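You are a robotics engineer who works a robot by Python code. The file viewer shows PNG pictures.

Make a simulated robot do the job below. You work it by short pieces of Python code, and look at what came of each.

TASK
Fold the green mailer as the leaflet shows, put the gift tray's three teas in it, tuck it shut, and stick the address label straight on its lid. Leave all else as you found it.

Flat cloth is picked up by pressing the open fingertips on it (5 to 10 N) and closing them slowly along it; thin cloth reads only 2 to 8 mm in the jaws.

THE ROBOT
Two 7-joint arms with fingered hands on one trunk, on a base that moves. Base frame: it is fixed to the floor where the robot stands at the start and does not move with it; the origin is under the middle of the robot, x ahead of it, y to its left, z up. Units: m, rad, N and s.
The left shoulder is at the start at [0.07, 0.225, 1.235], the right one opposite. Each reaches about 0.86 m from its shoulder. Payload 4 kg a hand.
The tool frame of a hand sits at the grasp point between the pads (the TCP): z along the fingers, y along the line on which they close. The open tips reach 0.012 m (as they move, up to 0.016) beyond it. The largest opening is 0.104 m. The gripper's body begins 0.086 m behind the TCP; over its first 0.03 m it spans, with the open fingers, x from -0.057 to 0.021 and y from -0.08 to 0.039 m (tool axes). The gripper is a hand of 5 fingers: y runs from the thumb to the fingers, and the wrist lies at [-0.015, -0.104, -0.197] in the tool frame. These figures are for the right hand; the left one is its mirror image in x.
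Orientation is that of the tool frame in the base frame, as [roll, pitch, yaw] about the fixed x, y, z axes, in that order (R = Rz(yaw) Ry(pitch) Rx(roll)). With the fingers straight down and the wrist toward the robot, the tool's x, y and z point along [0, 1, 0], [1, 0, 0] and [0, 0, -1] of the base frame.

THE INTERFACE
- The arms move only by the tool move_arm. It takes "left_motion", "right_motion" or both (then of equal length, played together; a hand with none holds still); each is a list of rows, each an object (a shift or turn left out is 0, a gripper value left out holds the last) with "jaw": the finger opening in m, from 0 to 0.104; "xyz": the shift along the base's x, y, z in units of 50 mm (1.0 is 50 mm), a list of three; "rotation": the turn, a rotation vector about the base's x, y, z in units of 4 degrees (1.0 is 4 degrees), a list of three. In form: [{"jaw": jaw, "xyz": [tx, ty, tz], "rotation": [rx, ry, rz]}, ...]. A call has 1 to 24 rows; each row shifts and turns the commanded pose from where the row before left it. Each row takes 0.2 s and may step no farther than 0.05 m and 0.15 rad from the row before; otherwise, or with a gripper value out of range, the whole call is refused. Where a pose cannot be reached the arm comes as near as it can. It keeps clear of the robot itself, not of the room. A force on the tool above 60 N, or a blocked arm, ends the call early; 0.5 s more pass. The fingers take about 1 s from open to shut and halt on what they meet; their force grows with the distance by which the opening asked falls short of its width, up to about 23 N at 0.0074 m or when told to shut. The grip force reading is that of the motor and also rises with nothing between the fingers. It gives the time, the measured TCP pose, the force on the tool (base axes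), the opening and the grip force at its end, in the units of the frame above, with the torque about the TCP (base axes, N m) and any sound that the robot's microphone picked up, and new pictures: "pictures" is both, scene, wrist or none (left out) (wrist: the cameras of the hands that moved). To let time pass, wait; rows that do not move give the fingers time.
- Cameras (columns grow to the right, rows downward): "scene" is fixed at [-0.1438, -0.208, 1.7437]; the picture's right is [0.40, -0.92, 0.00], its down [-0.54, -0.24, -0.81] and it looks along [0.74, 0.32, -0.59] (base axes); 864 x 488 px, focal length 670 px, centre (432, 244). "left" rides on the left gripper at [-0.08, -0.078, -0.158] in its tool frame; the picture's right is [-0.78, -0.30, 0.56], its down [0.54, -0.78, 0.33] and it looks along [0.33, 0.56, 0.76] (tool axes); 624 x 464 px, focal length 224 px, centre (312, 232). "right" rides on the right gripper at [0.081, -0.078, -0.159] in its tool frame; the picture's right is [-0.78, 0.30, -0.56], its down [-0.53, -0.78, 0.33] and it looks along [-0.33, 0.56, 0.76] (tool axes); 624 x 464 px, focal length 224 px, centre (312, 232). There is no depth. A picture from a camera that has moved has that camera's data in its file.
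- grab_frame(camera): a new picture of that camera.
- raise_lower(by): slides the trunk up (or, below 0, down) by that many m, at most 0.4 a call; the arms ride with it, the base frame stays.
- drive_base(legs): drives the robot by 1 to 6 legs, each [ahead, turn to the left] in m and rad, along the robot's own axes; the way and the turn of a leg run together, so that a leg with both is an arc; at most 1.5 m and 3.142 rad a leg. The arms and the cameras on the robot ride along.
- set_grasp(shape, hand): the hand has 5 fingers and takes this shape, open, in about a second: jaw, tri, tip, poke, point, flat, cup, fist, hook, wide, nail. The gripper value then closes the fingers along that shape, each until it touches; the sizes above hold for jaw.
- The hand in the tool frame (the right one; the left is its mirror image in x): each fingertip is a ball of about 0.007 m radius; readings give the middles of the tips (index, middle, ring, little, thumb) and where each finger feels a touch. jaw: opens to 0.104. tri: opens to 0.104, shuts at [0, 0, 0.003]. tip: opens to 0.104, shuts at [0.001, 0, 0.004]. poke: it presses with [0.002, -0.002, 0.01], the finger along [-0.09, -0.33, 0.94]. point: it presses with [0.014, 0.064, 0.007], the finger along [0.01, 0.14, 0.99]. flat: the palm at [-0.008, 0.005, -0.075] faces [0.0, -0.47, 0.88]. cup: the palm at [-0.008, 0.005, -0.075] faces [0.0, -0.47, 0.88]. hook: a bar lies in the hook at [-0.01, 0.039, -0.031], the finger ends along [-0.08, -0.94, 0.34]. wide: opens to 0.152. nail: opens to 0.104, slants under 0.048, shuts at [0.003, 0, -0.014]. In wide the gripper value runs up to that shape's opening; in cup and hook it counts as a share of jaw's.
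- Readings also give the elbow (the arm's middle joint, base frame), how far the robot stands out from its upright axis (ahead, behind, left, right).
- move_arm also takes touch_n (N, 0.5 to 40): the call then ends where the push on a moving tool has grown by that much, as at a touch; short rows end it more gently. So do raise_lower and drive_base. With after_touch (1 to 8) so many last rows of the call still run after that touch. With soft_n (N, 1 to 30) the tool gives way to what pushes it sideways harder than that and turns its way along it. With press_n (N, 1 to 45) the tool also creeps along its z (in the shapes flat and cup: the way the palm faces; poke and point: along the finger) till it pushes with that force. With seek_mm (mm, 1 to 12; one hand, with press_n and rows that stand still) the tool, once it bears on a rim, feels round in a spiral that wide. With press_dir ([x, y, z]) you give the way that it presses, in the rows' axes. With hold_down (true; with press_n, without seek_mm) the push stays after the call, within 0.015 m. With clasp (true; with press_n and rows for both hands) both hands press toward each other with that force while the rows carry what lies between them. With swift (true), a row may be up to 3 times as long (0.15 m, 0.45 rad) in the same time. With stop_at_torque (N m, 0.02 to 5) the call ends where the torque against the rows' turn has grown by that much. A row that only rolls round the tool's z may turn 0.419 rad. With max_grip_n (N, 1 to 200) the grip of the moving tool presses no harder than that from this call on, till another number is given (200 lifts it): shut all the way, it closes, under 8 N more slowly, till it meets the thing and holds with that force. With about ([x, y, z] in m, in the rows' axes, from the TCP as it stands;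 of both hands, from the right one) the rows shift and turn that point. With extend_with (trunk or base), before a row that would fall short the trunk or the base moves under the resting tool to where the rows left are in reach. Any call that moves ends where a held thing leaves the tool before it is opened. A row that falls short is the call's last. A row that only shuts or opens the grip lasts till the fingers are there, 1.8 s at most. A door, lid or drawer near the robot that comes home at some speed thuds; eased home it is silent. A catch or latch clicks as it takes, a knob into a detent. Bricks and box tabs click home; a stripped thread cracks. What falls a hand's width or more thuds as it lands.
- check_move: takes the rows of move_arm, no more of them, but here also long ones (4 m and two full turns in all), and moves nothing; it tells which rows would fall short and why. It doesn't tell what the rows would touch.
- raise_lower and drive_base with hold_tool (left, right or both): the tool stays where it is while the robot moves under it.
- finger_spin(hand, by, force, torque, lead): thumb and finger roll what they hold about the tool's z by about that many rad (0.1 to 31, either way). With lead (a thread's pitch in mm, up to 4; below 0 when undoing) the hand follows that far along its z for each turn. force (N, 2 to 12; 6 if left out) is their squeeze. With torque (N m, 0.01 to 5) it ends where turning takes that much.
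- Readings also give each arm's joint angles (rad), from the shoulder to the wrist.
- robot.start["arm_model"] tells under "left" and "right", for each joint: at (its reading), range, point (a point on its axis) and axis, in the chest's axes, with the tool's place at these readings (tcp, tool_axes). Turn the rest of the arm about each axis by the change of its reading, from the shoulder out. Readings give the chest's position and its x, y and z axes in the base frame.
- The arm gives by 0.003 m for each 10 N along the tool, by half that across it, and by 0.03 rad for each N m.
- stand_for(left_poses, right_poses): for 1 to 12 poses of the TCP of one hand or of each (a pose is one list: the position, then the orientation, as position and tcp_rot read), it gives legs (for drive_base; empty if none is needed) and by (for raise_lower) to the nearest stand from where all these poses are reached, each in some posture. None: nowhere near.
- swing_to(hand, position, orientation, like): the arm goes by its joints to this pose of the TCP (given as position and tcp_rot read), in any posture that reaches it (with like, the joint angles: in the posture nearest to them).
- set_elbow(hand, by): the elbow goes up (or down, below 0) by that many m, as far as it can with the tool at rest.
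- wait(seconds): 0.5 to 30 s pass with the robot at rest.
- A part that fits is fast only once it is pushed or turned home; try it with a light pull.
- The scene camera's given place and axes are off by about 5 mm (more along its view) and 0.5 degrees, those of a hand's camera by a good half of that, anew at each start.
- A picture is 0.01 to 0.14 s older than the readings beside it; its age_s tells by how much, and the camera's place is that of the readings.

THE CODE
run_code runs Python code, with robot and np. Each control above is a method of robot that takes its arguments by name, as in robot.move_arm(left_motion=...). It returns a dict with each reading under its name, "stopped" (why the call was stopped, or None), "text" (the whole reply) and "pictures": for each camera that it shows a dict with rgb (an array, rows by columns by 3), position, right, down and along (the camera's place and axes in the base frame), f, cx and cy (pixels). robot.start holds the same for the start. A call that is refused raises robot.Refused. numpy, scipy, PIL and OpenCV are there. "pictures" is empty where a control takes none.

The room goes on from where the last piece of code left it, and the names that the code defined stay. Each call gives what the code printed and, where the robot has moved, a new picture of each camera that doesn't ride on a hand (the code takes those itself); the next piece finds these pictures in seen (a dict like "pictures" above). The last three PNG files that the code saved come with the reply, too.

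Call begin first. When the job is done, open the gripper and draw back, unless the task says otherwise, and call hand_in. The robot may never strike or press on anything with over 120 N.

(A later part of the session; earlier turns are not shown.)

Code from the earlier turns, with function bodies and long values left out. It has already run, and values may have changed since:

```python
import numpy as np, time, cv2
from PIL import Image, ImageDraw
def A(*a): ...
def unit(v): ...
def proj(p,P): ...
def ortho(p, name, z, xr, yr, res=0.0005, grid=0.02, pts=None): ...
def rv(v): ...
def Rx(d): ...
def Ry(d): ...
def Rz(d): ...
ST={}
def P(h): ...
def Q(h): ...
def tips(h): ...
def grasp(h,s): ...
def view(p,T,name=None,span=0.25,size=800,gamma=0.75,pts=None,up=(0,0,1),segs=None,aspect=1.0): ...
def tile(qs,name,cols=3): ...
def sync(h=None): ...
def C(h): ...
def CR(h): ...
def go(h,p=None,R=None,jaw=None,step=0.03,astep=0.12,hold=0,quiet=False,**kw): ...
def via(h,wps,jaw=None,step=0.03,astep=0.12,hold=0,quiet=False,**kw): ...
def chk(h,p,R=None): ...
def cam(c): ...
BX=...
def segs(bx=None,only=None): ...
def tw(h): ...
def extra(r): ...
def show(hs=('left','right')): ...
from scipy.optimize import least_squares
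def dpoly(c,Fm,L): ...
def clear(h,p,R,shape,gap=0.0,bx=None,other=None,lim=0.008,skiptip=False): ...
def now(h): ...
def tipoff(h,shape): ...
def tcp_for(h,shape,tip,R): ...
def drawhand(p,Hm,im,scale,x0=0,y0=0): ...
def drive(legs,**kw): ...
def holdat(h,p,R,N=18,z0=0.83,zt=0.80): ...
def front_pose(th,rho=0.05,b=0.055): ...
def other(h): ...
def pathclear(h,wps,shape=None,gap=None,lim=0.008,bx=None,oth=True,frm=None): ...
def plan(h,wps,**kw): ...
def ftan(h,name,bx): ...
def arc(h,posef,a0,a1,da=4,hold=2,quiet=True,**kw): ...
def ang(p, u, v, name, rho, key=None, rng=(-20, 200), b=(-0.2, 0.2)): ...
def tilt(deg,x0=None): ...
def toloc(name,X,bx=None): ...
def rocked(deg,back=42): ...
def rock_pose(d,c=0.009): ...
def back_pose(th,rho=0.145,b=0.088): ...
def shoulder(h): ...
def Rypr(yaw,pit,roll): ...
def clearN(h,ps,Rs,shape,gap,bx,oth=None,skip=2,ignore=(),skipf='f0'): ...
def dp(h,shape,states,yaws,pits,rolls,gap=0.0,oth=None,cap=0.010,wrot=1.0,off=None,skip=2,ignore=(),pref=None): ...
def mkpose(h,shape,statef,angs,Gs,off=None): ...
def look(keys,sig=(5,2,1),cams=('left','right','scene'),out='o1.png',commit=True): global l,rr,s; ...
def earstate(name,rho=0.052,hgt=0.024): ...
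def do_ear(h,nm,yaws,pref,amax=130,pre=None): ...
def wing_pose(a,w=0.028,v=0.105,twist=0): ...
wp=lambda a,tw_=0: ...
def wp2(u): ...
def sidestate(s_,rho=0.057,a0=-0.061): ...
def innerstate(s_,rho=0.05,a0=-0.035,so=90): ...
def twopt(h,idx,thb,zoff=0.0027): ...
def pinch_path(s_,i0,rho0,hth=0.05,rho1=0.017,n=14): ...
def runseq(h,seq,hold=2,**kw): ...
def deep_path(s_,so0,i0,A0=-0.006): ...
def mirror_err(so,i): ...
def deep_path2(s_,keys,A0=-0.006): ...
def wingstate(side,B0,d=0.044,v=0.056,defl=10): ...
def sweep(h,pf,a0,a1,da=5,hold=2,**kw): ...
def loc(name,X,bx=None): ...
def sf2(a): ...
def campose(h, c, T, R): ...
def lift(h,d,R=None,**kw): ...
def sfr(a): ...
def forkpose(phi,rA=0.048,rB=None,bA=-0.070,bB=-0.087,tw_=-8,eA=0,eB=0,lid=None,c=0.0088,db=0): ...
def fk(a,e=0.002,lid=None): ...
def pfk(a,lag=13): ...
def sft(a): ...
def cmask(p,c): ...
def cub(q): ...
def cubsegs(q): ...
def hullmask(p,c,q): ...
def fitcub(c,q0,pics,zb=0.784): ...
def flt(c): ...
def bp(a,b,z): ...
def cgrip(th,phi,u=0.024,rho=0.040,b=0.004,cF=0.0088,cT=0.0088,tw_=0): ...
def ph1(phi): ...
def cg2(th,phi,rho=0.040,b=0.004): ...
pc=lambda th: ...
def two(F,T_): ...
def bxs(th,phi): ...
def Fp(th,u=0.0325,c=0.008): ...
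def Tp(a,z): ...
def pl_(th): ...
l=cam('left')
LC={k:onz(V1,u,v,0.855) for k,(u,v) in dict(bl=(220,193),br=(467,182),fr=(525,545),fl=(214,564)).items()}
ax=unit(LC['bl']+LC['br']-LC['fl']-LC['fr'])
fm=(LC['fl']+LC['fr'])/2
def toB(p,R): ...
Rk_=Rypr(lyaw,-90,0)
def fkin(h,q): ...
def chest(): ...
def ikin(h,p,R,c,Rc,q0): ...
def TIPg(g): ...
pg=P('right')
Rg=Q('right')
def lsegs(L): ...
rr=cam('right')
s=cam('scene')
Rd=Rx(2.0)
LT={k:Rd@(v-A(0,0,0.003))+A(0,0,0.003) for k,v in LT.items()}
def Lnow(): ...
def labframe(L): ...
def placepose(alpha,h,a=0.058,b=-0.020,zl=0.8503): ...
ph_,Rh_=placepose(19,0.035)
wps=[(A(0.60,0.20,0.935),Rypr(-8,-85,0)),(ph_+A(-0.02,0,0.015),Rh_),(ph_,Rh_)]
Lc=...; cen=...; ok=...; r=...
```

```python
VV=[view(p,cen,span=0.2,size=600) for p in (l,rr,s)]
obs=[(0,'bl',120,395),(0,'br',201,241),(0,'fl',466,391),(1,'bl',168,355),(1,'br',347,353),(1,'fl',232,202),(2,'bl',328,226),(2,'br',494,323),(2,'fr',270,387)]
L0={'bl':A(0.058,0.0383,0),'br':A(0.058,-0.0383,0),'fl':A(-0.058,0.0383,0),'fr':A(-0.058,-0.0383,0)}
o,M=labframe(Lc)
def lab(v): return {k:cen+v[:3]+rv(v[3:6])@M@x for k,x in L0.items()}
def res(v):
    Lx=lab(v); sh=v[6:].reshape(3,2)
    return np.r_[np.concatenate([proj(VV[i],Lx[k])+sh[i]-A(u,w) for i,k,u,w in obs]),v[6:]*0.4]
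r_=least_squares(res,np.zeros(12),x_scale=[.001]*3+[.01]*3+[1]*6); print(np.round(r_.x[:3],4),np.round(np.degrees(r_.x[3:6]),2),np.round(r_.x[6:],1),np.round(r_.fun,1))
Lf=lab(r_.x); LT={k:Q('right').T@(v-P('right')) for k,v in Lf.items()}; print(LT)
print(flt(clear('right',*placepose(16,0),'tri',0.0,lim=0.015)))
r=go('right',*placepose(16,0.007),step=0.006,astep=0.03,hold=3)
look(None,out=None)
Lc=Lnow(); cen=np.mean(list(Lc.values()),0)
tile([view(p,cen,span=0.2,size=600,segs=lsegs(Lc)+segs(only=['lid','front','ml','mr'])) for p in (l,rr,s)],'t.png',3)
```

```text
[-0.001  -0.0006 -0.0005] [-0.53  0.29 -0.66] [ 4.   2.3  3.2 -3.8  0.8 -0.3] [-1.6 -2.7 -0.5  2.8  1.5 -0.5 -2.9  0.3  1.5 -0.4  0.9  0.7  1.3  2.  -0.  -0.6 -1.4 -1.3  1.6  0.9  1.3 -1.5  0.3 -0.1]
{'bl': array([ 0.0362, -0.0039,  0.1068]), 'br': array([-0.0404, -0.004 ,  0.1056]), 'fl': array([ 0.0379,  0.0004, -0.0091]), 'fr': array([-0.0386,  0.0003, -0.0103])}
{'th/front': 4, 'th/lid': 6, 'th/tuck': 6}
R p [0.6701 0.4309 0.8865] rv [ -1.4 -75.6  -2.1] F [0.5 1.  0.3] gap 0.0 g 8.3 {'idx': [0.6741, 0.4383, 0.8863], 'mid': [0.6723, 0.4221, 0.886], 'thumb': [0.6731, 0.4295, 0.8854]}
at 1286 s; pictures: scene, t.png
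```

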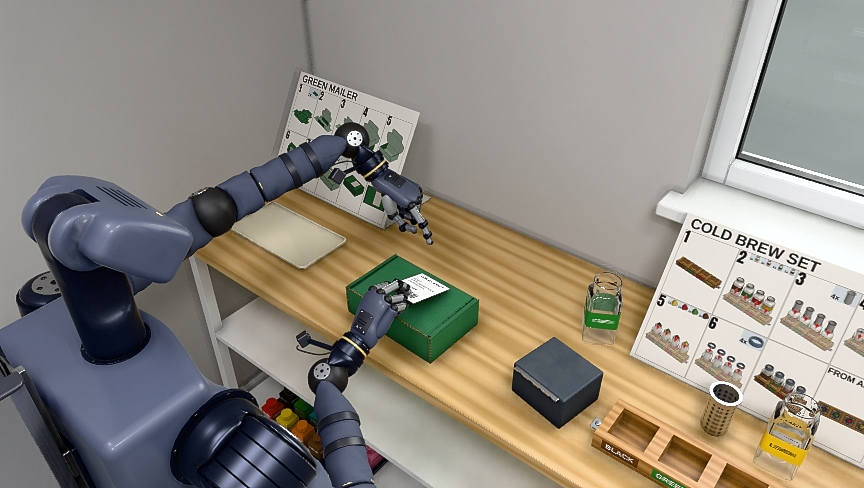

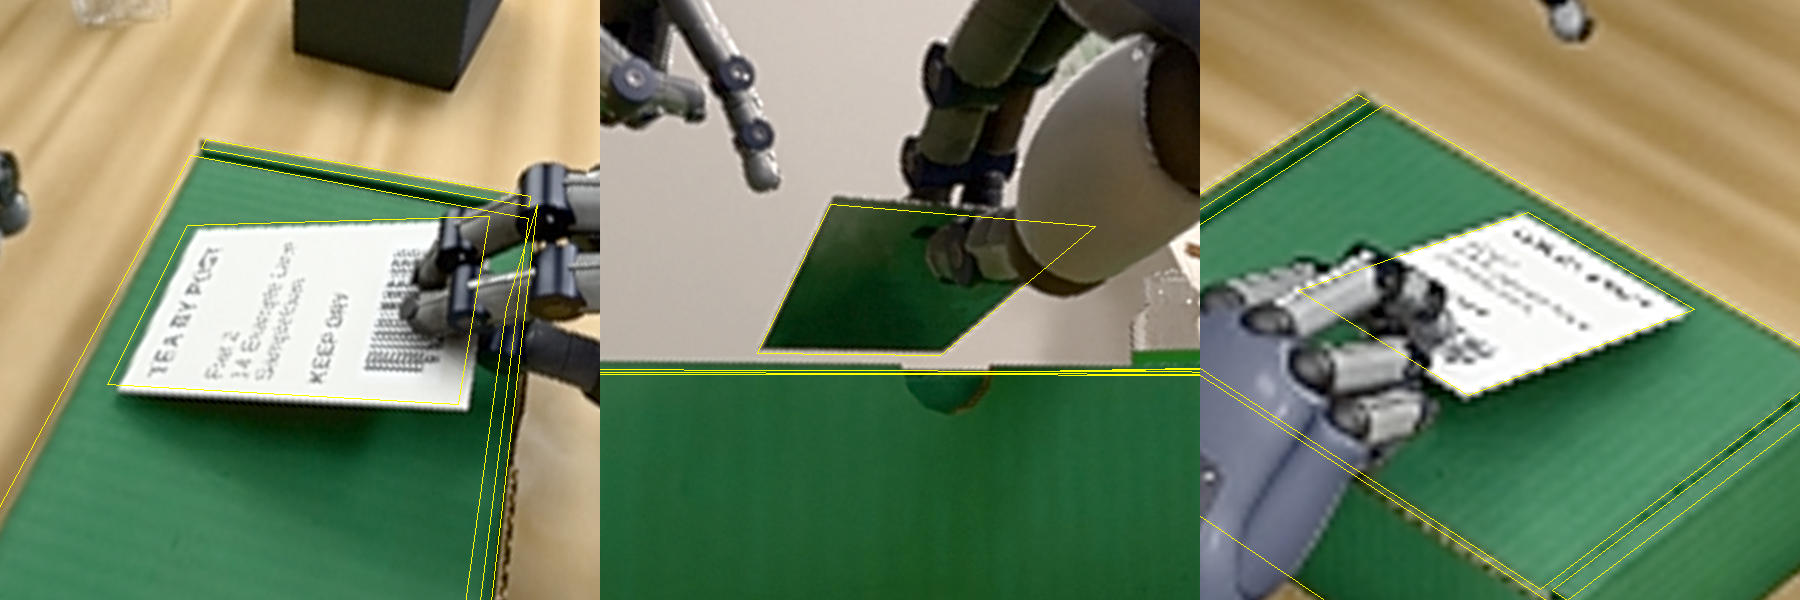

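```python
from scipy.ndimage import map_coordinates
def samp(p,X,ch):
    q=X-p['position']; z=q@p['along']; u=p['cx']+p['f']*(q@p['right'])/z-.5; v=p['cy']+p['f']*(q@p['down'])/z-.5
    im=np.asarray(p['rgb']).astype(float); return map_coordinates(im[...,ch],[v,u],order=1,mode='nearest')
def edge(p,P0,P1,nrm,ch=0,w=0.006,n=25,sign=0):
    # returns offsets along nrm of the steepest step of channel ch, line fit (offset at middle, angle deg)
    ts=np.linspace(0,1,n); ds=np.arange(-w,w,0.0001); out=[]
    for t in ts:
        X=P0+(P1-P0)*t+ds[:,None]*nrm; v=samp(p,X,ch); lo,hi=v[:12].mean(),v[-12:].mean(); vv=(v-lo)/(hi-lo+1e-9)
        k=np.argmax(np.convolve(np.gradient(vv),np.ones(15),'same')); a,b=max(k-20,0),min(k+20,len(ds)-1)
        lo,hi=v[a],v[b]; vv=(v[a:b+1]-lo)/(hi-lo+1e-9); out.append(ds[b]-np.clip(vv,0,1).sum()*0.0001)
    out=np.array(out); Ls=np.linalg.norm(P1-P0); x=(ts-.5)*Ls
    f=least_squares(lambda c:(c[0]+c[1]*x-out)*1000,[np.median(out),0],loss='soft_l1',f_scale=0.3)
    return round(f.x[0]*1000,2),round(np.degrees(f.x[1]),2),round(float(np.sqrt((f.fun**2).mean())),2)
ea=Rz(BX['yaw'])@A(1,0,0); eb=Rz(BX['yaw'])@A(0,1,0)
zf=(Lc['bl'][2]+Lc['br'][2])/2; print(zf,[loc('base',v) for v in Lc.values()])
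for nm,p in (('l',l),('s',s)):
    print(nm,'back edge',edge(p,bp(0.076,-0.09,0.850),bp(0.076,0.09,0.850),ea),'far edge',edge(p,bp(0.058,-0.052,zf),bp(0.058,0.012,zf),ea))
def lp(t,b): # point on the tilted label, t from the far edge
    return bp(0.058-t*np.cos(np.radians(16)),b,zf+t*np.sin(np.radians(16)))
for nm,p in (('l',l),('s',s)):
    print(nm,'left side',edge(p,lp(0.105 if nm=='l' else 0.045,0.0183),lp(0.006,0.0183),eb),'right side',edge(p,lp(0.105 if nm=='s' else 0.07,-0.0583),lp(0.006,-0.0583),eb))
print('l box right',edge(l,bp(-0.05,-0.118,0.850),bp(0.06,-0.118,0.850),eb),'s box left',edge(s,bp(-0.06,0.118,0.850),bp(0.06,0.118,0.850),eb))
```

```text
0.8562783635488251 [array([0.0574, 0.019 , 0.0753]), array([ 0.0574, -0.0576,  0.0753]), array([-0.0538,  0.019 ,  0.1083]), array([-0.0538, -0.0576,  0.1083])]
l back edge (np.float64(-5.01), np.float64(-0.13), 0.08) far edge (np.float64(-4.62), np.float64(-0.03), 0.17)
s back edge (np.float64(-4.0), np.float64(-0.22), 0.24) far edge (np.float64(-2.72), np.float64(0.33), 0.23)
l left side (np.float64(2.53), np.float64(0.75), 0.1) right side (np.float64(2.53), np.float64(0.76), 0.23)
s left side (np.float64(1.2), np.float64(-1.08), 0.42) right side (np.float64(0.44), np.float64(-0.73), 0.56)
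l box right (np.float64(2.22), np.float64(0.16), 0.21) s box left (np.float64(-2.49), np.float64(0.29), 0.29)
at 1286 s; pictures: none, as the robot has not moved
```

```python
p_,R_=placepose(16,0.007,b=-0.0215,a=0.058)
r=go('right',p_,R_,hold=1,quiet=True)
p_,R_=placepose(16,0.0002,b=-0.0215,a=0.058)
r=go('right',p_,R_,step=0.002,hold=3); print(extra(r))
Lc=Lnow(); print([loc('base',v) for v in Lc.values()])
tpin=bp(0.0555-0.015,-0.0195,0.8503+0.0043+0.0075)
Rl_=Rypr(-75,-5,0)
print(clear('left',tcp_for('left','point',tpin,Rl_),Rl_,'point',other=now('right'),lim=0.02,skiptip=True),chk('left',tcp_for('left','point',tpin,Rl_),Rl_))
r=via('left',[(tcp_for('left','point',tpin+A(0.005,0,0.04),Rl_),Rl_),(tcp_for('left','point',tpin+A(0,0,0.008),Rl_),Rl_)],step=0.012,hold=2)
print(tips('left')[0],tpin)
look(None,out=None); cen=np.mean(list(Lc.values()),0)
tile([view(p,cen,span=0.2,size=600,segs=lsegs(Lc)) for p in (l,rr,s)],'t.png',3)
```

```text
R p [0.6698 0.4302 0.8815] rv [ -1.6 -75.7  -2.2] F [-0.9 -0.2 -0.3] gap 0.0 g 8.4 {'idx': [0.6742, 0.4379, 0.8813], 'mid': [0.6717, 0.4209, 0.8822], 'thumb': [0.673, 0.4297, 0.8808]}

[array([0.0573, 0.018 , 0.0705]), array([ 0.0572, -0.0586,  0.0705]), array([-0.0539,  0.0183,  0.1032]), array([-0.0541, -0.0583,  0.1033])]
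{'f0/lid': 17} every row is in reach
L p [0.7524 0.4874 0.8645] rv [ -3.2  -4.1 -74.8] F [ 0.9 -0.1  0.2] gap 0.0 g 0.0 
[0.7559 0.423  0.8689] [0.7549 0.4254 0.8621]
at 1291 s; pictures: scene, t.png
```

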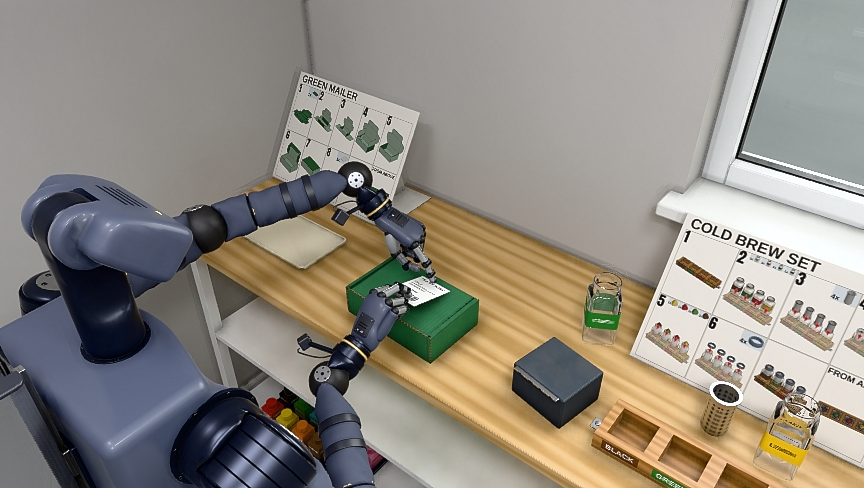

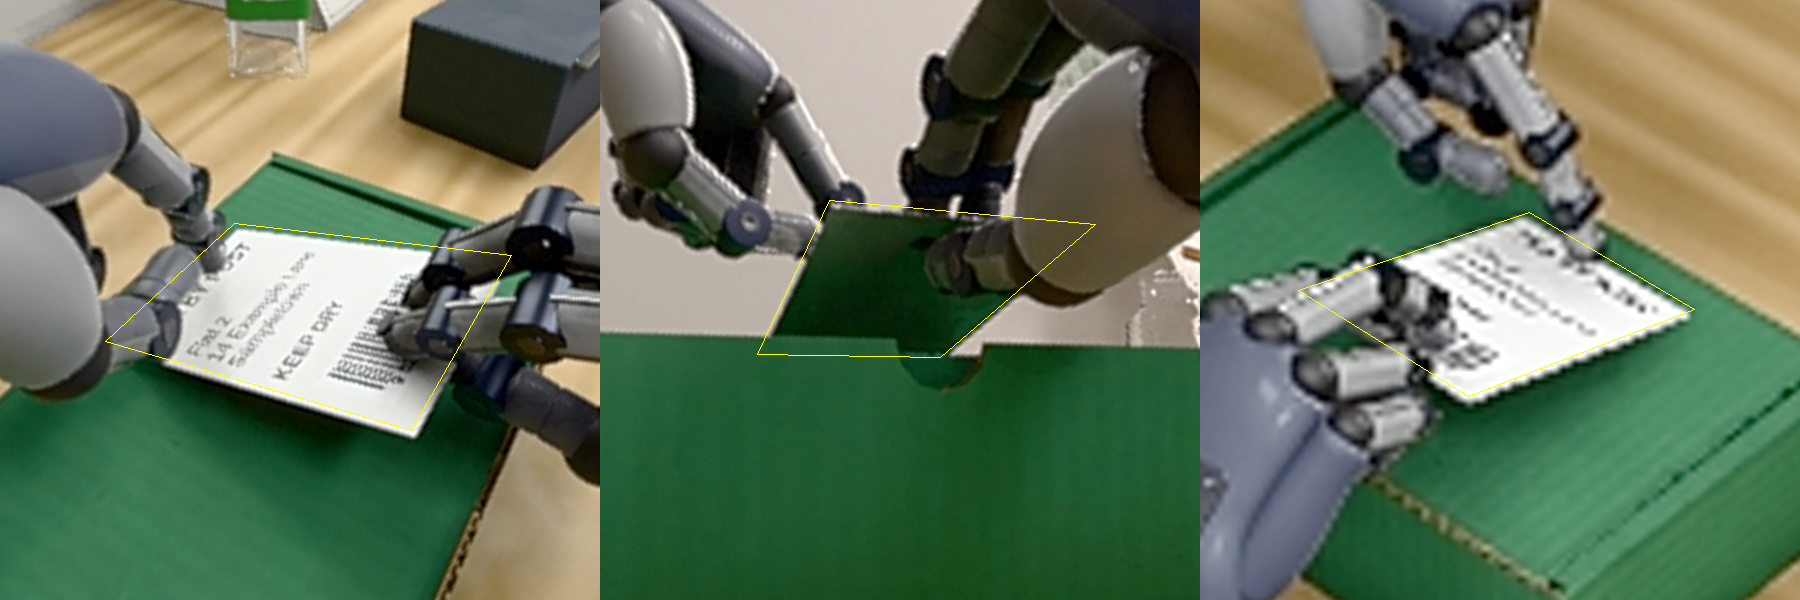

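```python
r=go('left',C('left')+A(-0.001,0.001,-0.004),Rl_,hold=1,quiet=True)
for k in range(9):
    r=go('left',C('left')+A(0,0,-0.0009),Rl_,hold=1,quiet=True)
    print(np.round(tips('left')[0],4),np.round(ST['left']['F'],1),tw('left'),extra(r))
    if tw('left') or tips('left')[0][2]<0.8595: break
show()
look(None,out=None)
tile([view(p,cen,span=0.2,size=600,segs=lsegs(Lc)) for p in (l,rr,s)],'t.png',3)
```

```text
[0.7549 0.4246 0.8632] [-0.2  0.3  0.2] None 
[0.7538 0.4228 0.8622] [ 0.9 -0.1 -0.3] None 
[0.7544 0.4234 0.8627] [ 0.  -0.8  0.1] None 
[0.7542 0.4238 0.8604] [-0.3 -0.8  0.5] {'idx': [0.7513, 0.4232, 0.855]} 
L p [0.7508 0.4882 0.856 ] rv [ -3.2  -4.1 -74.8] F [-0.3 -0.8  0.5] gap 0.0 g 0.2 {'idx': [0.7513, 0.4232, 0.855]}
R p [0.6695 0.4304 0.8812] rv [ -1.6 -75.7  -2.2] F [-0.3 -1.  -0.3] gap 0.0 g 7.8 {'idx': [0.6725, 0.4388, 0.8804], 'mid': [0.6716, 0.4227, 0.8796], 'thumb': [0.6721, 0.4299, 0.8807]}
at 1293 s; pictures: scene, t.png
```

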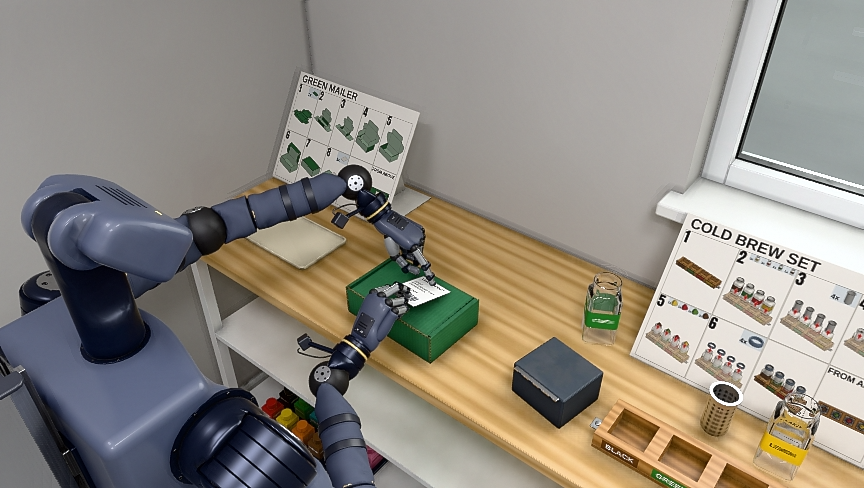

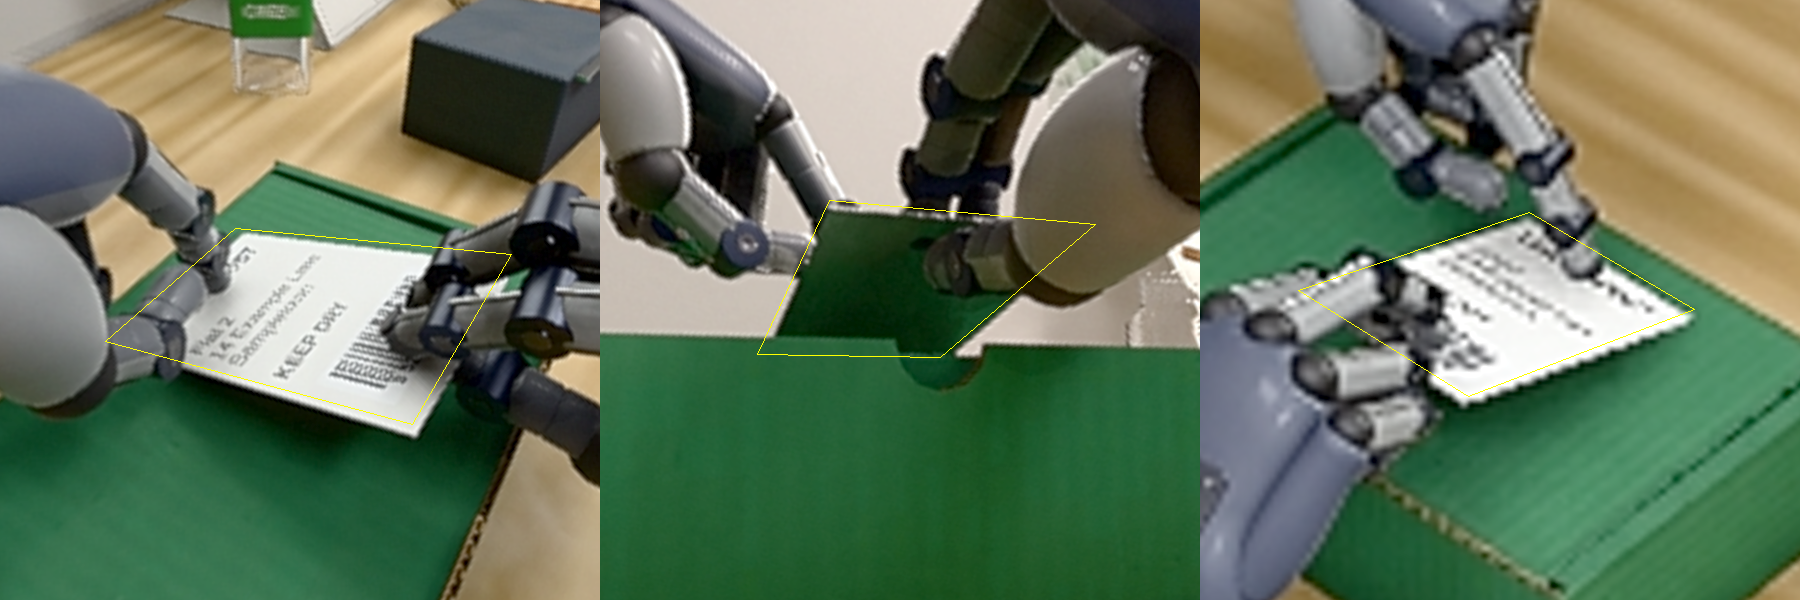

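```python
r=go('left',C('left')+A(0,0,-0.0006),Rl_,hold=1)
r=go('right',C('right')+A(0,0,0.003),CR('right'),jaw=0.007,hold=2); print(extra(r)); show('left')
look(None,out=None); v=[view(p,cen,span=0.2,size=500,segs=lsegs(Lc)) for p in (l,rr,s)]
zt_=CR('right')[:,2]
r=go('right',C('right')-0.035*zt_,CR('right'),step=0.007,hold=2); print(extra(r)); show('left')
look(None,out=None)
LTg={k:bp(v_[0]-0.002,v_[1]-0.020,0.8505) for k,v_ in L0.items()}
v+=[view(p,cen,span=0.2,size=500,segs=lsegs(LTg)) for p in (l,rr,s)]
tile(v,'t.png',3)
```

```text
L p [0.7508 0.4881 0.8561] rv [ -3.2  -4.1 -74.8] F [-0.   0.8  0.1] gap 0.0962 g 0.1 {'idx': [0.7515, 0.425, 0.8554]}
R p [0.6692 0.4297 0.8829] rv [ -1.6 -75.7  -2.2] F [-0.6  0.  -0.6] gap 0.0049 g 0.0 

L p [0.7508 0.4882 0.8562] rv [ -3.2  -4.1 -74.8] F [0.2 0.1 0.4] gap 0.0 g 0.0 {'idx': [0.7523, 0.4243, 0.8558]}
R p [0.6352 0.4326 0.8916] rv [ -1.6 -75.7  -2.2] F [ 0.2 -0.3  1. ] gap 0.0076 g 0.1 

L p [0.7508 0.4882 0.856 ] rv [ -3.2  -4.1 -74.8] F [-0.3  0.5  0.3] gap 0.0 g 0.0
at 1297 s; pictures: scene, t.png
```

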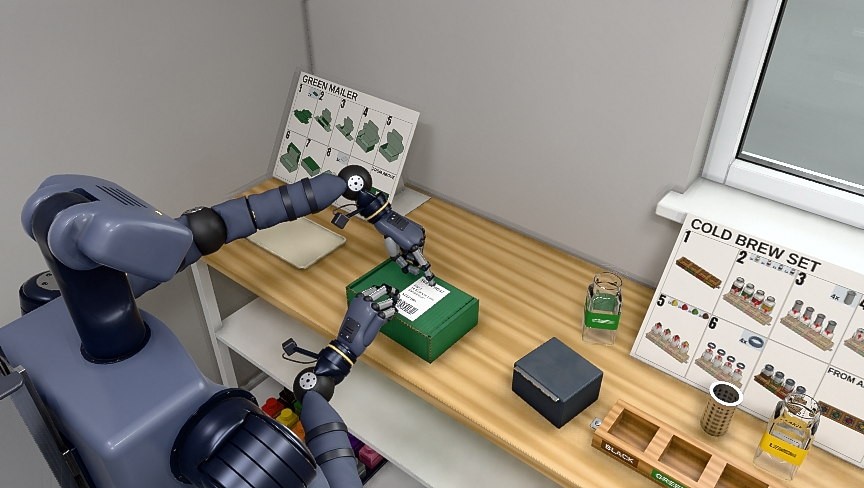

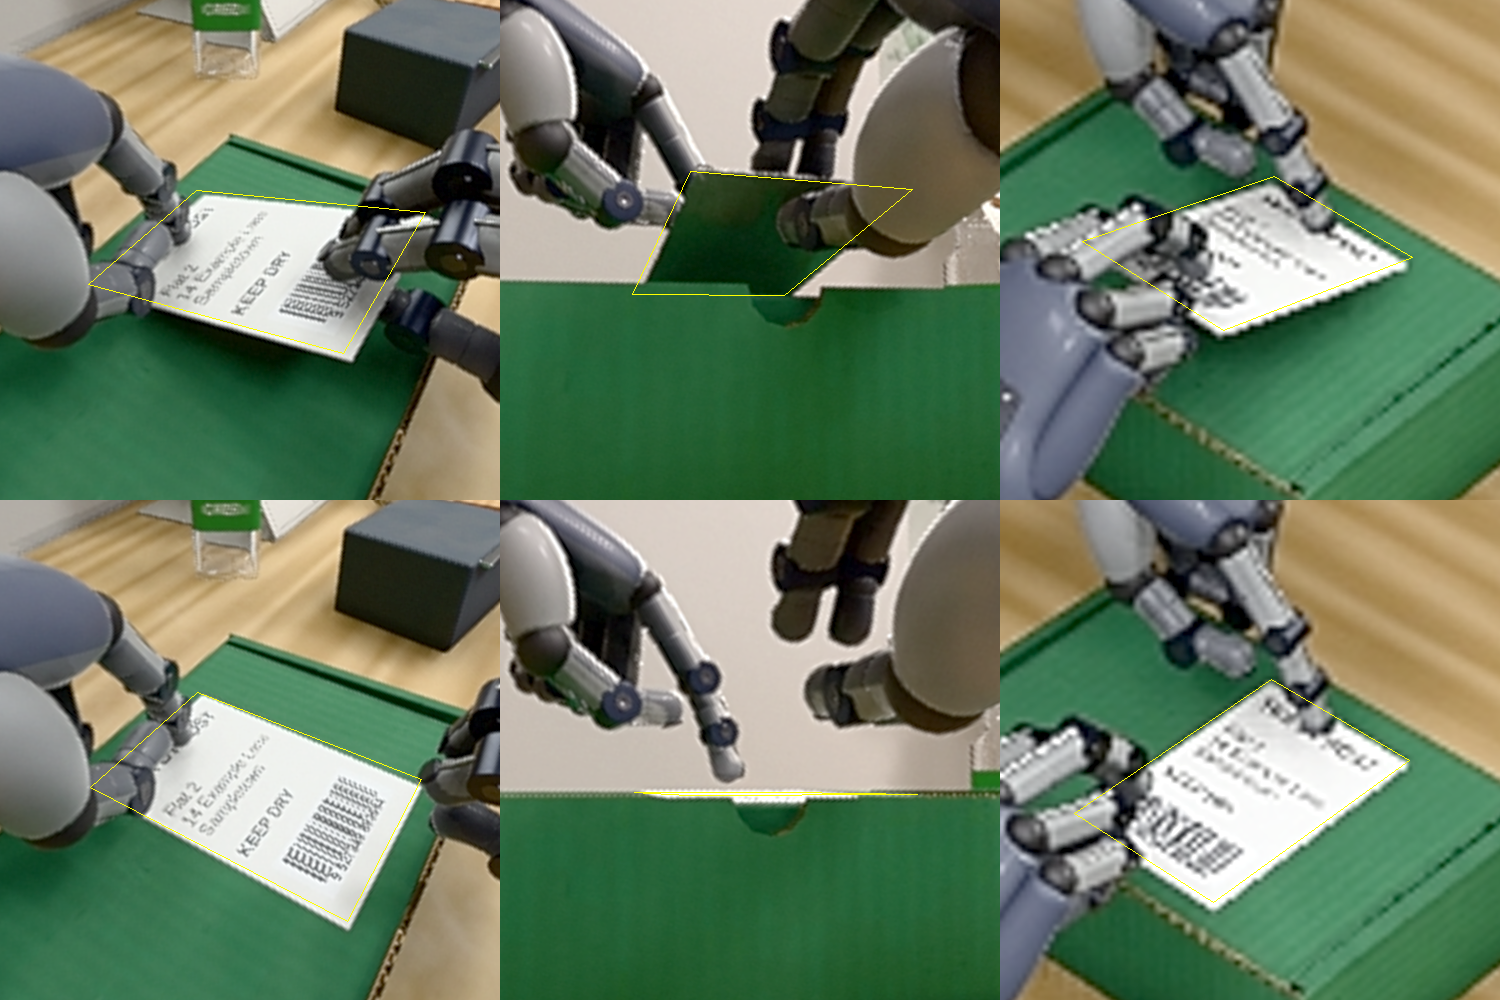

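```python
wps=[(C('right')+A(-0.03,-0.02,0.0),CR('right')),(A(0.56,0.26,0.89),Rypr(-3,-76,0))]
ok=plan('right',wps,gap=0.008)
if ok[1]: r=via('right',wps,step=0.02,hold=1)
Rv=Rypr(-60,12,0); pv=tcp_for('left','point',bp(0.10,-0.06,0.90),Rv); pv=A(0.775,0.47,0.925)
ok=plan('left',[(C('left')+A(0,0,0.03),Rl_),(pv,Rv)],shape='point')
r=via('left',[(C('left')+A(0,0,0.03),Rl_),(pv,Rv)],step=0.015,hold=2)
look(None,out=None)
def measure(pics):
    for nm,p in pics:
        zl=0.8495
        print(nm,'box back',edge(p,bp(0.073,-0.09,0.850),bp(0.073,0.09,0.850),ea),'far',edge(p,bp(0.055,-0.052,0.8503),bp(0.055,0.012,0.8503),ea),'near',edge(p,bp(-0.060,-0.052,0.8475),bp(-0.060,0.012,0.8475),ea))
        print('   left',edge(p,bp(-0.054,0.0183,0.8475),bp(0.05,0.0183,0.850),eb),'right',edge(p,bp(-0.054,-0.0583,0.8475),bp(0.05,-0.0583,0.850),eb),'box r',edge(p,bp(-0.06,-0.117,0.850),bp(0.06,-0.117,0.850),eb),'box l',edge(p,bp(-0.06,0.117,0.850),bp(0.06,0.117,0.850),eb))
measure((('l',l),('s',s)))
o1=Image.fromarray(ortho(l,None,0.8495,(0.61,0.82),(0.30,0.59),res=0.0004,grid=0)); o2=Image.fromarray(ortho(s,None,0.8495,(0.61,0.82),(0.30,0.59),res=0.0004,grid=0))
tile([o1,o2],'t.png',2)
```

```text
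clear: {} | every row is in reach
R p [0.5577 0.2615 0.8911] rv [ -2.3 -75.9  -2.5] F [-0.8 -0.  -0.8] gap 0.0076 g 0.0 
clear: {} | every row is in reach
L p [0.7741 0.4672 0.9253] rv [  6.2  10.9 -60. ] F [-1.   0.9  0.5] gap 0.0 g 0.1 
l box back (np.float64(-1.24), np.float64(-0.38), 0.14) far (np.float64(-1.16), np.float64(0.06), 0.15) near (np.float64(-0.86), np.float64(0.34), 0.03)
   left (np.float64(-0.55), np.float64(-0.15), 0.1) right (np.float64(-0.8), np.float64(-0.37), 0.15) box r (np.float64(-0.7), np.float64(0.35), 0.09) box l (np.float64(-1.24), np.float64(0.38), 0.05)
s box back (np.float64(-0.99), np.float64(-0.22), 0.28) far (np.float64(-0.47), np.float64(0.24), 0.22) near (np.float64(-1.04), np.float64(-0.12), 0.22)
   left (np.float64(-0.41), np.float64(-0.1), 0.29) right (np.float64(-1.21), np.float64(-0.08), 0.34) box r (np.float64(-1.87), np.float64(0.2), 0.25) box l (np.float64(-1.44), np.float64(0.28), 0.29)
at 1301 s; pictures: scene, t.png
```

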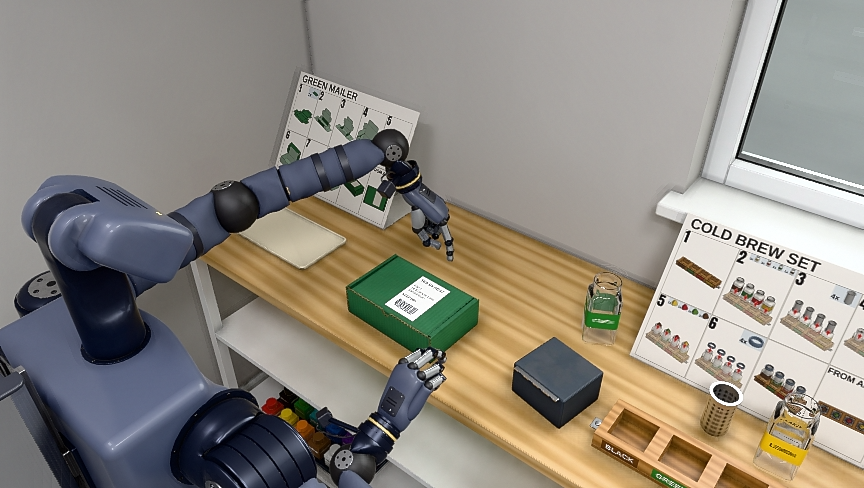

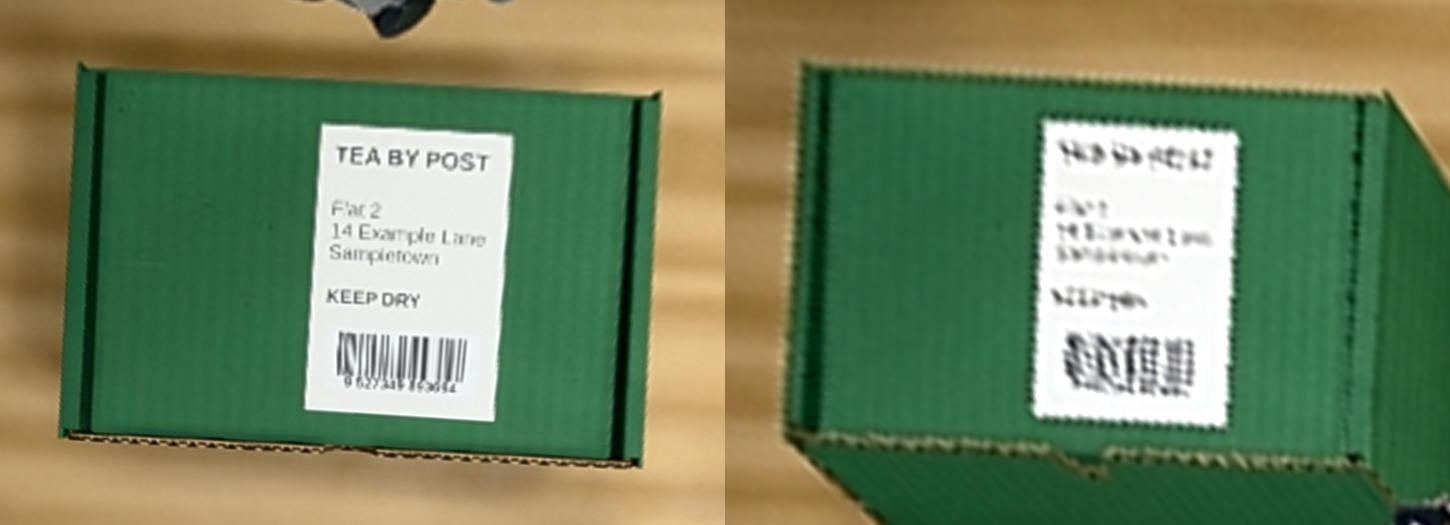

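```python
r=grasp('left','tri'); sync('left')
Rq=Rypr(-50,0,0)
r=go('left',bp(-0.003,-0.02,0.90),Rq,jaw=0.0,max_grip_n=5,step=0.015,hold=2)
def pressat(a,b,N=8,rows=7):
    go('left',bp(a,b,0.868),Rq,step=0.015,quiet=True)
    r=go('left',bp(a,b,0.852),Rq,step=0.003,touch_n=1.5,quiet=True) 
    z1=P('left')[2]
    r=go('left',hold=rows,press_n=N,press_dir=(0,0,-1)); 
    if 'heard' in r['text']: print([x for x in r['text'].split('\n') if 'heard' in x])
    sync('left'); go('left',P('left')+A(0,0,0.016),Rq,hold=1,quiet=True); sync('left')
    print('   z touch',z1,'after',P('left')[2])
pressat(-0.003,-0.02)
r=go('left',bp(0.06,0.03,0.92),Rypr(-60,10,0),hold=2,quiet=True)
look(None,out=None); measure((('l',l),('s',s)))
Image.fromarray(ortho(l,None,0.8495,(0.61,0.82),(0.30,0.59),res=0.0004,grid=0)).save('t.png')
```

```text
L p [0.7122 0.4282 0.8993] rv [ -0.1   0.3 -49.8] F [ 0.1 -0.2 -0.6] gap 0.0413 g 0.1 
L p [0.7112 0.4277 0.8615] rv [ -0.1   0.3 -49.8] F [ 0.2 -0.6  0.6] gap 0.0001 g 4.7 
    stopped in row 5 (left hand): the force on the tool changed by as much as was asked 
L p [0.7101 0.4269 0.8598] rv [ -0.2   0.2 -49.8] F [-0.9  1.5  6.9] gap 0.0001 g 5.3 {'idx': [0.7075, 0.4222, 0.8511], 'thumb': [0.706, 0.4296, 0.8527]}
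   z touch 0.8615 after 0.8718
l box back (np.float64(-1.03), np.float64(-0.38), 0.13) far (np.float64(-1.01), np.float64(0.1), 0.15) near (np.float64(-0.92), np.float64(0.14), 0.07)
   left (np.float64(1.32), np.float64(-0.1), 0.09) right (np.float64(1.12), np.float64(-0.35), 0.14) box r (np.float64(1.17), np.float64(0.3), 0.07) box l (np.float64(1.0), np.float64(0.38), 0.06)
s box back (np.float64(-1.01), np.float64(-0.25), 0.27) far (np.float64(-0.51), np.float64(0.15), 0.24) near (np.float64(-1.55), np.float64(-0.26), 0.25)
   left (np.float64(-0.65), np.float64(0.12), 0.27) right (np.float64(-1.47), np.float64(0.24), 0.35) box r (np.float64(-1.89), np.float64(0.18), 0.27) box l (np.float64(-1.45), np.float64(0.28), 0.28)
at 1311 s; pictures: scene, t.png
```

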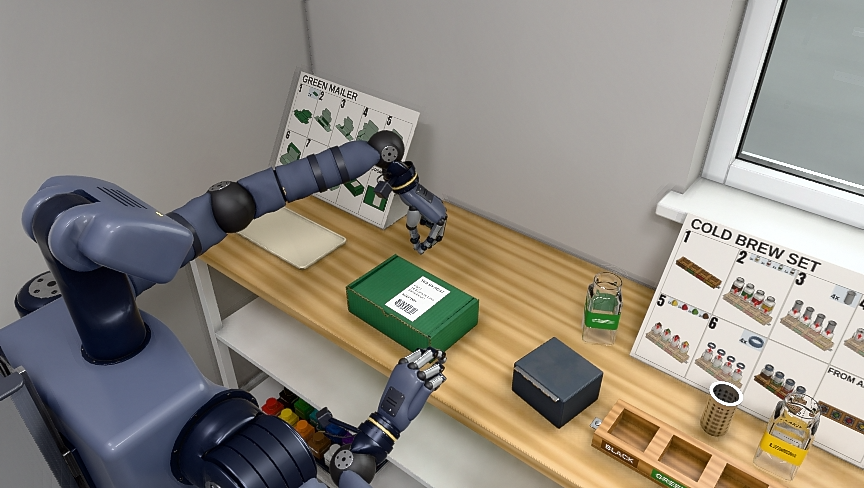

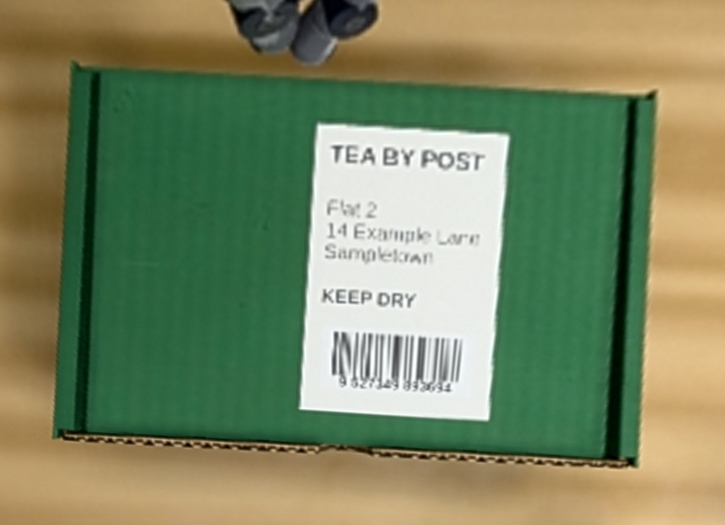

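```python
r=go('left',bp(0.038,0.003,0.885),Rq,quiet=True)
for a_,b_ in ((0.039,0.003),(0.039,-0.020),(0.039,-0.042),(0.011,-0.042),(-0.018,-0.042),(-0.045,-0.042),(-0.045,-0.020),(-0.045,0.003),(-0.018,0.003),(0.011,0.003),(0.011,-0.02),(-0.018,-0.02)):
    pressat(a_,b_,N=10,rows=9)
r=go('left',bp(0.06,0.03,0.92),Rypr(-60,10,0),hold=2,quiet=True)
look(None,out=None); measure((('l',l),('s',s)))
Image.fromarray(ortho(l,None,0.8495,(0.61,0.82),(0.30,0.59),res=0.0004,grid=0)).save('t.png')
```

```text
L p [0.7571 0.4477 0.8627] rv [ -0.3  -0.1 -50.2] F [ 1.6 -0.   0.3] gap 0.0001 g 4.9 
    stopped in row 4 (left hand): the force on the tool changed by as much as was asked 
L p [0.755  0.4469 0.8627] rv [ -0.2  -0.5 -50.3] F [-0.2  0.5  9.9] gap 0.0001 g 4.7 {'idx': [0.7527, 0.4416, 0.8551], 'thumb': [0.7498, 0.45, 0.8548]}
  !! off by [ 0.0018  0.0011 -0.007 ] 0.6210188213910922
   z touch 0.8627 after 0.8717
L p [0.7523 0.4237 0.8622] rv [ -0.4   0.4 -50.3] F [ 0.1 -0.2  0.2] gap 0.0001 g 4.7 
    stopped in row 4 (left hand): the force on the tool changed by as much as was asked 
L p [0.7511 0.4237 0.8603] rv [ -0.5  -0.3 -50.3] F [-0.2  0.5 11.1] gap 0.0001 g 4.9 {'idx': [0.7491, 0.4189, 0.8529], 'thumb': [0.7455, 0.4275, 0.8527]}
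   z touch 0.8622 after 0.8721
L p [0.7516 0.4022 0.8632] rv [ -0.1  -0.3 -50.3] F [ 0.1 -0.6  0. ] gap 0.0001 g 5.2 
    stopped in row 4 (left hand): the force on the tool changed by as much as was asked 
L p [0.7514 0.4023 0.8627] rv [ -0.3  -0.9 -50.2] F [ 0.4  0.3 11.1] gap 0.0001 g 4.8 {'idx': [0.7484, 0.3975, 0.8544], 'thumb': [0.746, 0.4044, 0.8547]}
  !! off by [ 0.0001  0.0003 -0.0072] 0.8050995306276438
   z touch 0.8632 after 0.8715
L p [0.724  0.4054 0.8611] rv [ -0.1  -0.1 -49.7] F [ 0.7 -0.   0.5] gap 0.0001 g 5.7 
    stopped in row 5 (left hand): the force on the tool changed by as much as was asked 
L p [0.7241 0.4051 0.8607] rv [ -0.3  -0.5 -50. ] F [ 0.2  1.9 10.8] gap 0.0001 g 5.2 {'thumb': [0.7187, 0.4084, 0.8532]}
  !! off by [-0.     -0.0002 -0.0053] 0.4530340455399238
   z touch 0.8611 after 0.8714
L p [0.6959 0.4056 0.8601] rv [  0.1   0.  -50. ] F [0.9 0.4 0.7] gap 0.0001 g 4.9 
    stopped in row 4 (left hand): the force on the tool changed by as much as was asked 
L p [0.696  0.4052 0.8597] rv [ -0.2  -0.3 -49.9] F [ 0.2  1.7 10.2] gap 0.0001 g 5.1 {'idx': [0.6932, 0.4006, 0.8514], 'thumb': [0.6911, 0.4082, 0.8524]}
  !! off by [-0.0007  0.001  -0.0063] 0.2631613502085612
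   z touch 0.8601 after 0.8694
L p [0.6685 0.4079 0.8601] rv [  0.1   0.1 -50. ] F [ 0.1 -0.9  0.8] gap 0.0001 g 5.3 
    stopped in row 5 (left hand): the force on the tool changed by as much as was asked 
L p [0.6692 0.4091 0.8592] rv [  0.1  -0.3 -49.9] F [-0.4  1.   9.5] gap 0.0001 g 5.0 {'idx': [0.6676, 0.4039, 0.8514], 'thumb': [0.6641, 0.4113, 0.852]}
  !! off by [-0.0012 -0.0012 -0.0067] 0.29141543683799886
   z touch 0.8601 after 0.8685
L p [0.6705 0.4312 0.8589] rv [  0.1   0.2 -50.4] F [ 0.4  0.2 -0.2] gap 0.0001 g 5.1 
    stopped in row 5 (left hand): the force on the tool changed by as much as was asked 
L p [0.6706 0.4308 0.8584] rv [  0.   -0.1 -50.3] F [ 0.3  1.8 10.3] gap 0.0001 g 4.7 {'idx': [0.6681, 0.4271, 0.8503], 'thumb': [0.6658, 0.4328, 0.8517]}
  !! off by [-0.0008 -0.     -0.0052] 0.3446037244880318
   z touch 0.8589 after 0.8692
L p [0.6715 0.4512 0.8606] rv [  0.   -0.2 -49.9] F [-0.3  0.3  1.1] gap 0.0001 g 4.5 
    stopped in row 5 (left hand): the force on the tool changed by as much as was asked 
L p [0.6715 0.4507 0.8602] rv [ -0.1  -0.5 -49.8] F [0.4 1.  9.5] gap 0.0001 g 4.6 {'idx': [0.6685, 0.4462, 0.8525], 'thumb': [0.666, 0.4528, 0.8532]}
  !! off by [-0.0006  0.0019 -0.0089] 0.5767454805375349
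   z touch 0.8606 after 0.8673
L p [0.6988 0.4506 0.862 ] rv [  0.1   0.2 -49.8] F [ 0.3 -0.2 -0.1] gap 0.0001 g 5.2 
    stopped in row 5 (left hand): the force on the tool changed by as much as was asked 
L p [0.6988 0.4503 0.8617] rv [  0.   -0.2 -49.8] F [0.2 0.4 9.5] gap 0.0001 g 4.8 {'idx': [0.6965, 0.445, 0.854], 'thumb': [0.6946, 0.4536, 0.8543]}
  !! off by [ 0.0004  0.0007 -0.0076] 0.7837444129628687
   z touch 0.862 after 0.8701
L p [0.7258 0.4501 0.8605] rv [ -0.2  -0.2 -50.2] F [-0.5 -0.6  1.3] gap 0.0001 g 4.9 
    stopped in row 4 (left hand): the force on the tool changed by as much as was asked 
L p [0.7258 0.4498 0.8602] rv [ -0.2  -0.6 -50.2] F [0.3 1.8 9.8] gap 0.0001 g 4.9 {'idx': [0.723, 0.4454, 0.8528], 'thumb': [0.7207, 0.4526, 0.8527]}
  !! off by [-0.0002 -0.0013 -0.006 ] 0.7729612183369844
   z touch 0.8605 after 0.8702
L p [0.7248 0.4275 0.8606] rv [  0.1  -0.  -49.8] F [-0.4  0.1  1. ] gap 0.0001 g 4.4 
    stopped in row 5 (left hand): the force on the tool changed by as much as was asked 
L p [0.7249 0.4272 0.8603] rv [ -0.1  -0.4 -49.7] F [-0.6  1.2 10.5] gap 0.0001 g 5.4 {'idx': [0.7224, 0.4223, 0.8519], 'thumb': [0.7212, 0.429, 0.8518]}
  !! off by [-0.0007 -0.0012 -0.0058] 0.42572296165408624
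   z touch 0.8606 after 0.8705
L p [0.6978 0.4288 0.8604] rv [  0.3   0.  -49.8] F [ 0.6 -0.   0.2] gap 0.0001 g 5.0 
    stopped in row 5 (left hand): the force on the tool changed by as much as was asked 
L p [0.6977 0.4285 0.86  ] rv [  0.1  -0.4 -49.6] F [ 0.3  0.1 11.1] gap 0.0001 g 4.9 {'idx': [0.6961, 0.4229, 0.8517], 'thumb': [0.6934, 0.4312, 0.8534]}
  !! off by [-0.001   0.     -0.0081] 0.4855003908055249
   z touch 0.8604 after 0.8679
l box back (np.float64(-2.45), np.float64(-0.34), 0.13) far (np.float64(-2.28), np.float64(0.07), 0.16) near (np.float64(-1.83), np.float64(0.38), 0.05)
   left (np.float64(-1.02), np.float64(-0.13), 0.09) right (np.float64(-1.1), np.float64(-0.32), 0.18) box r (np.float64(-0.78), np.float64(0.35), 0.08) box l (np.float64(-1.74), np.float64(0.3), 0.07)
s box back (np.float64(-0.98), np.float64(-0.27), 0.26) far (np.float64(-0.5), np.float64(0.17), 0.24) near (np.float64(-1.5), np.float64(-0.15), 0.24)
   left (np.float64(-0.78), np.float64(0.1), 0.28) right (np.float64(-1.54), np.float64(0.17), 0.32) box r (np.float64(-2.01), np.float64(0.14), 0.25) box l (np.float64(-1.49), np.float64(0.41), 0.32)
at 1375 s; pictures: scene, t.png
```

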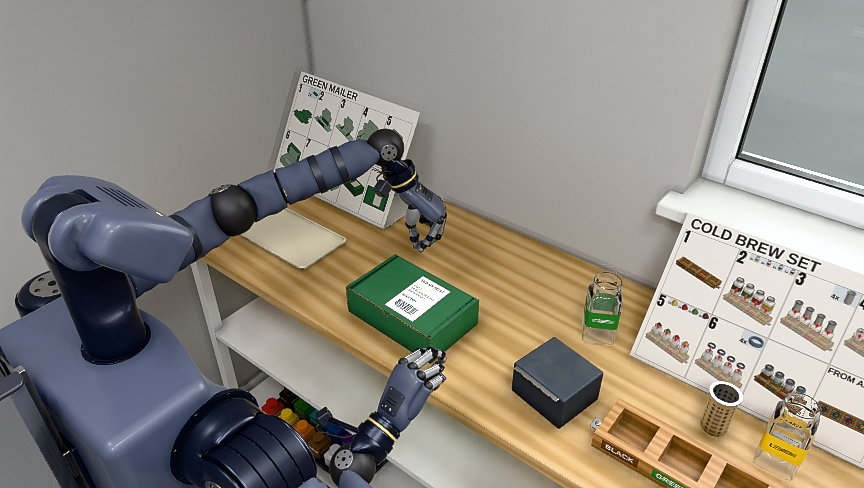

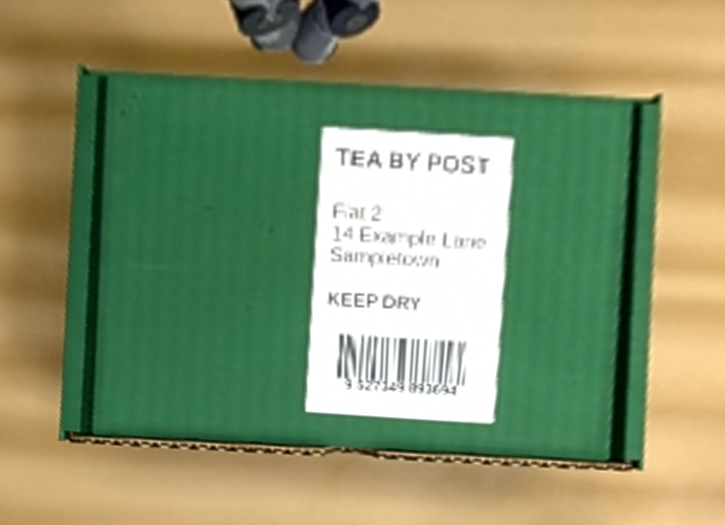

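```python
go('left',bp(-0.01,-0.02,0.868),Rq,step=0.015,quiet=True)
r=go('left',bp(-0.01,-0.02,0.852),Rq,step=0.003,touch_n=1.5,quiet=True)
r=go('left',hold=4,press_n=2.5,press_dir=(0,0,-1))
r=go('left',C('left')+0.007*ea,Rq,step=0.001,press_n=2.5,press_dir=(0,0,-1))
sync('left'); go('left',P('left')+A(0,0,0.016),Rq,hold=1,quiet=True); sync('left')
r=go('left',bp(0.06,0.03,0.92),Rypr(-60,10,0),hold=2,quiet=True)
look(None,out=None); measure((('l',l),('s',s)))
```

```text
L p [0.705  0.4281 0.861 ] rv [  0.1   0.1 -50. ] F [-0.4  0.5  0.8] gap 0.0001 g 4.7 
    stopped in row 5 (left hand): the force on the tool changed by as much as was asked 
L p [0.7049 0.4281 0.8608] rv [  0.1   0.  -50. ] F [-1.   0.3  2.4] gap 0.0001 g 5.1 
L p [0.7113 0.4278 0.8613] rv [  0.1   0.1 -50.1] F [-0.9 -0.   2.7] gap 0.0001 g 4.2 
l box back (np.float64(-1.49), np.float64(-0.36), 0.11) far (np.float64(-1.4), np.float64(0.07), 0.15) near (np.float64(-0.72), np.float64(0.13), 0.01)
   left (np.float64(0.46), np.float64(-0.14), 0.1) right (np.float64(0.47), np.float64(-0.35), 0.16) box r (np.float64(0.62), np.float64(0.32), 0.09) box l (np.float64(-0.27), np.float64(0.34), 0.07)
s box back (np.float64(-0.97), np.float64(-0.26), 0.27) far (np.float64(-0.5), np.float64(0.17), 0.24) near (np.float64(-1.51), np.float64(-0.16), 0.24)
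   left (np.float64(-0.78), np.float64(0.11), 0.28) right (np.float64(-1.54), np.float64(0.17), 0.32) box r (np.float64(-2.01), np.float64(0.15), 0.26) box l (np.float64(-1.5), np.float64(0.44), 0.3)
at 1383 s; pictures: scene
```

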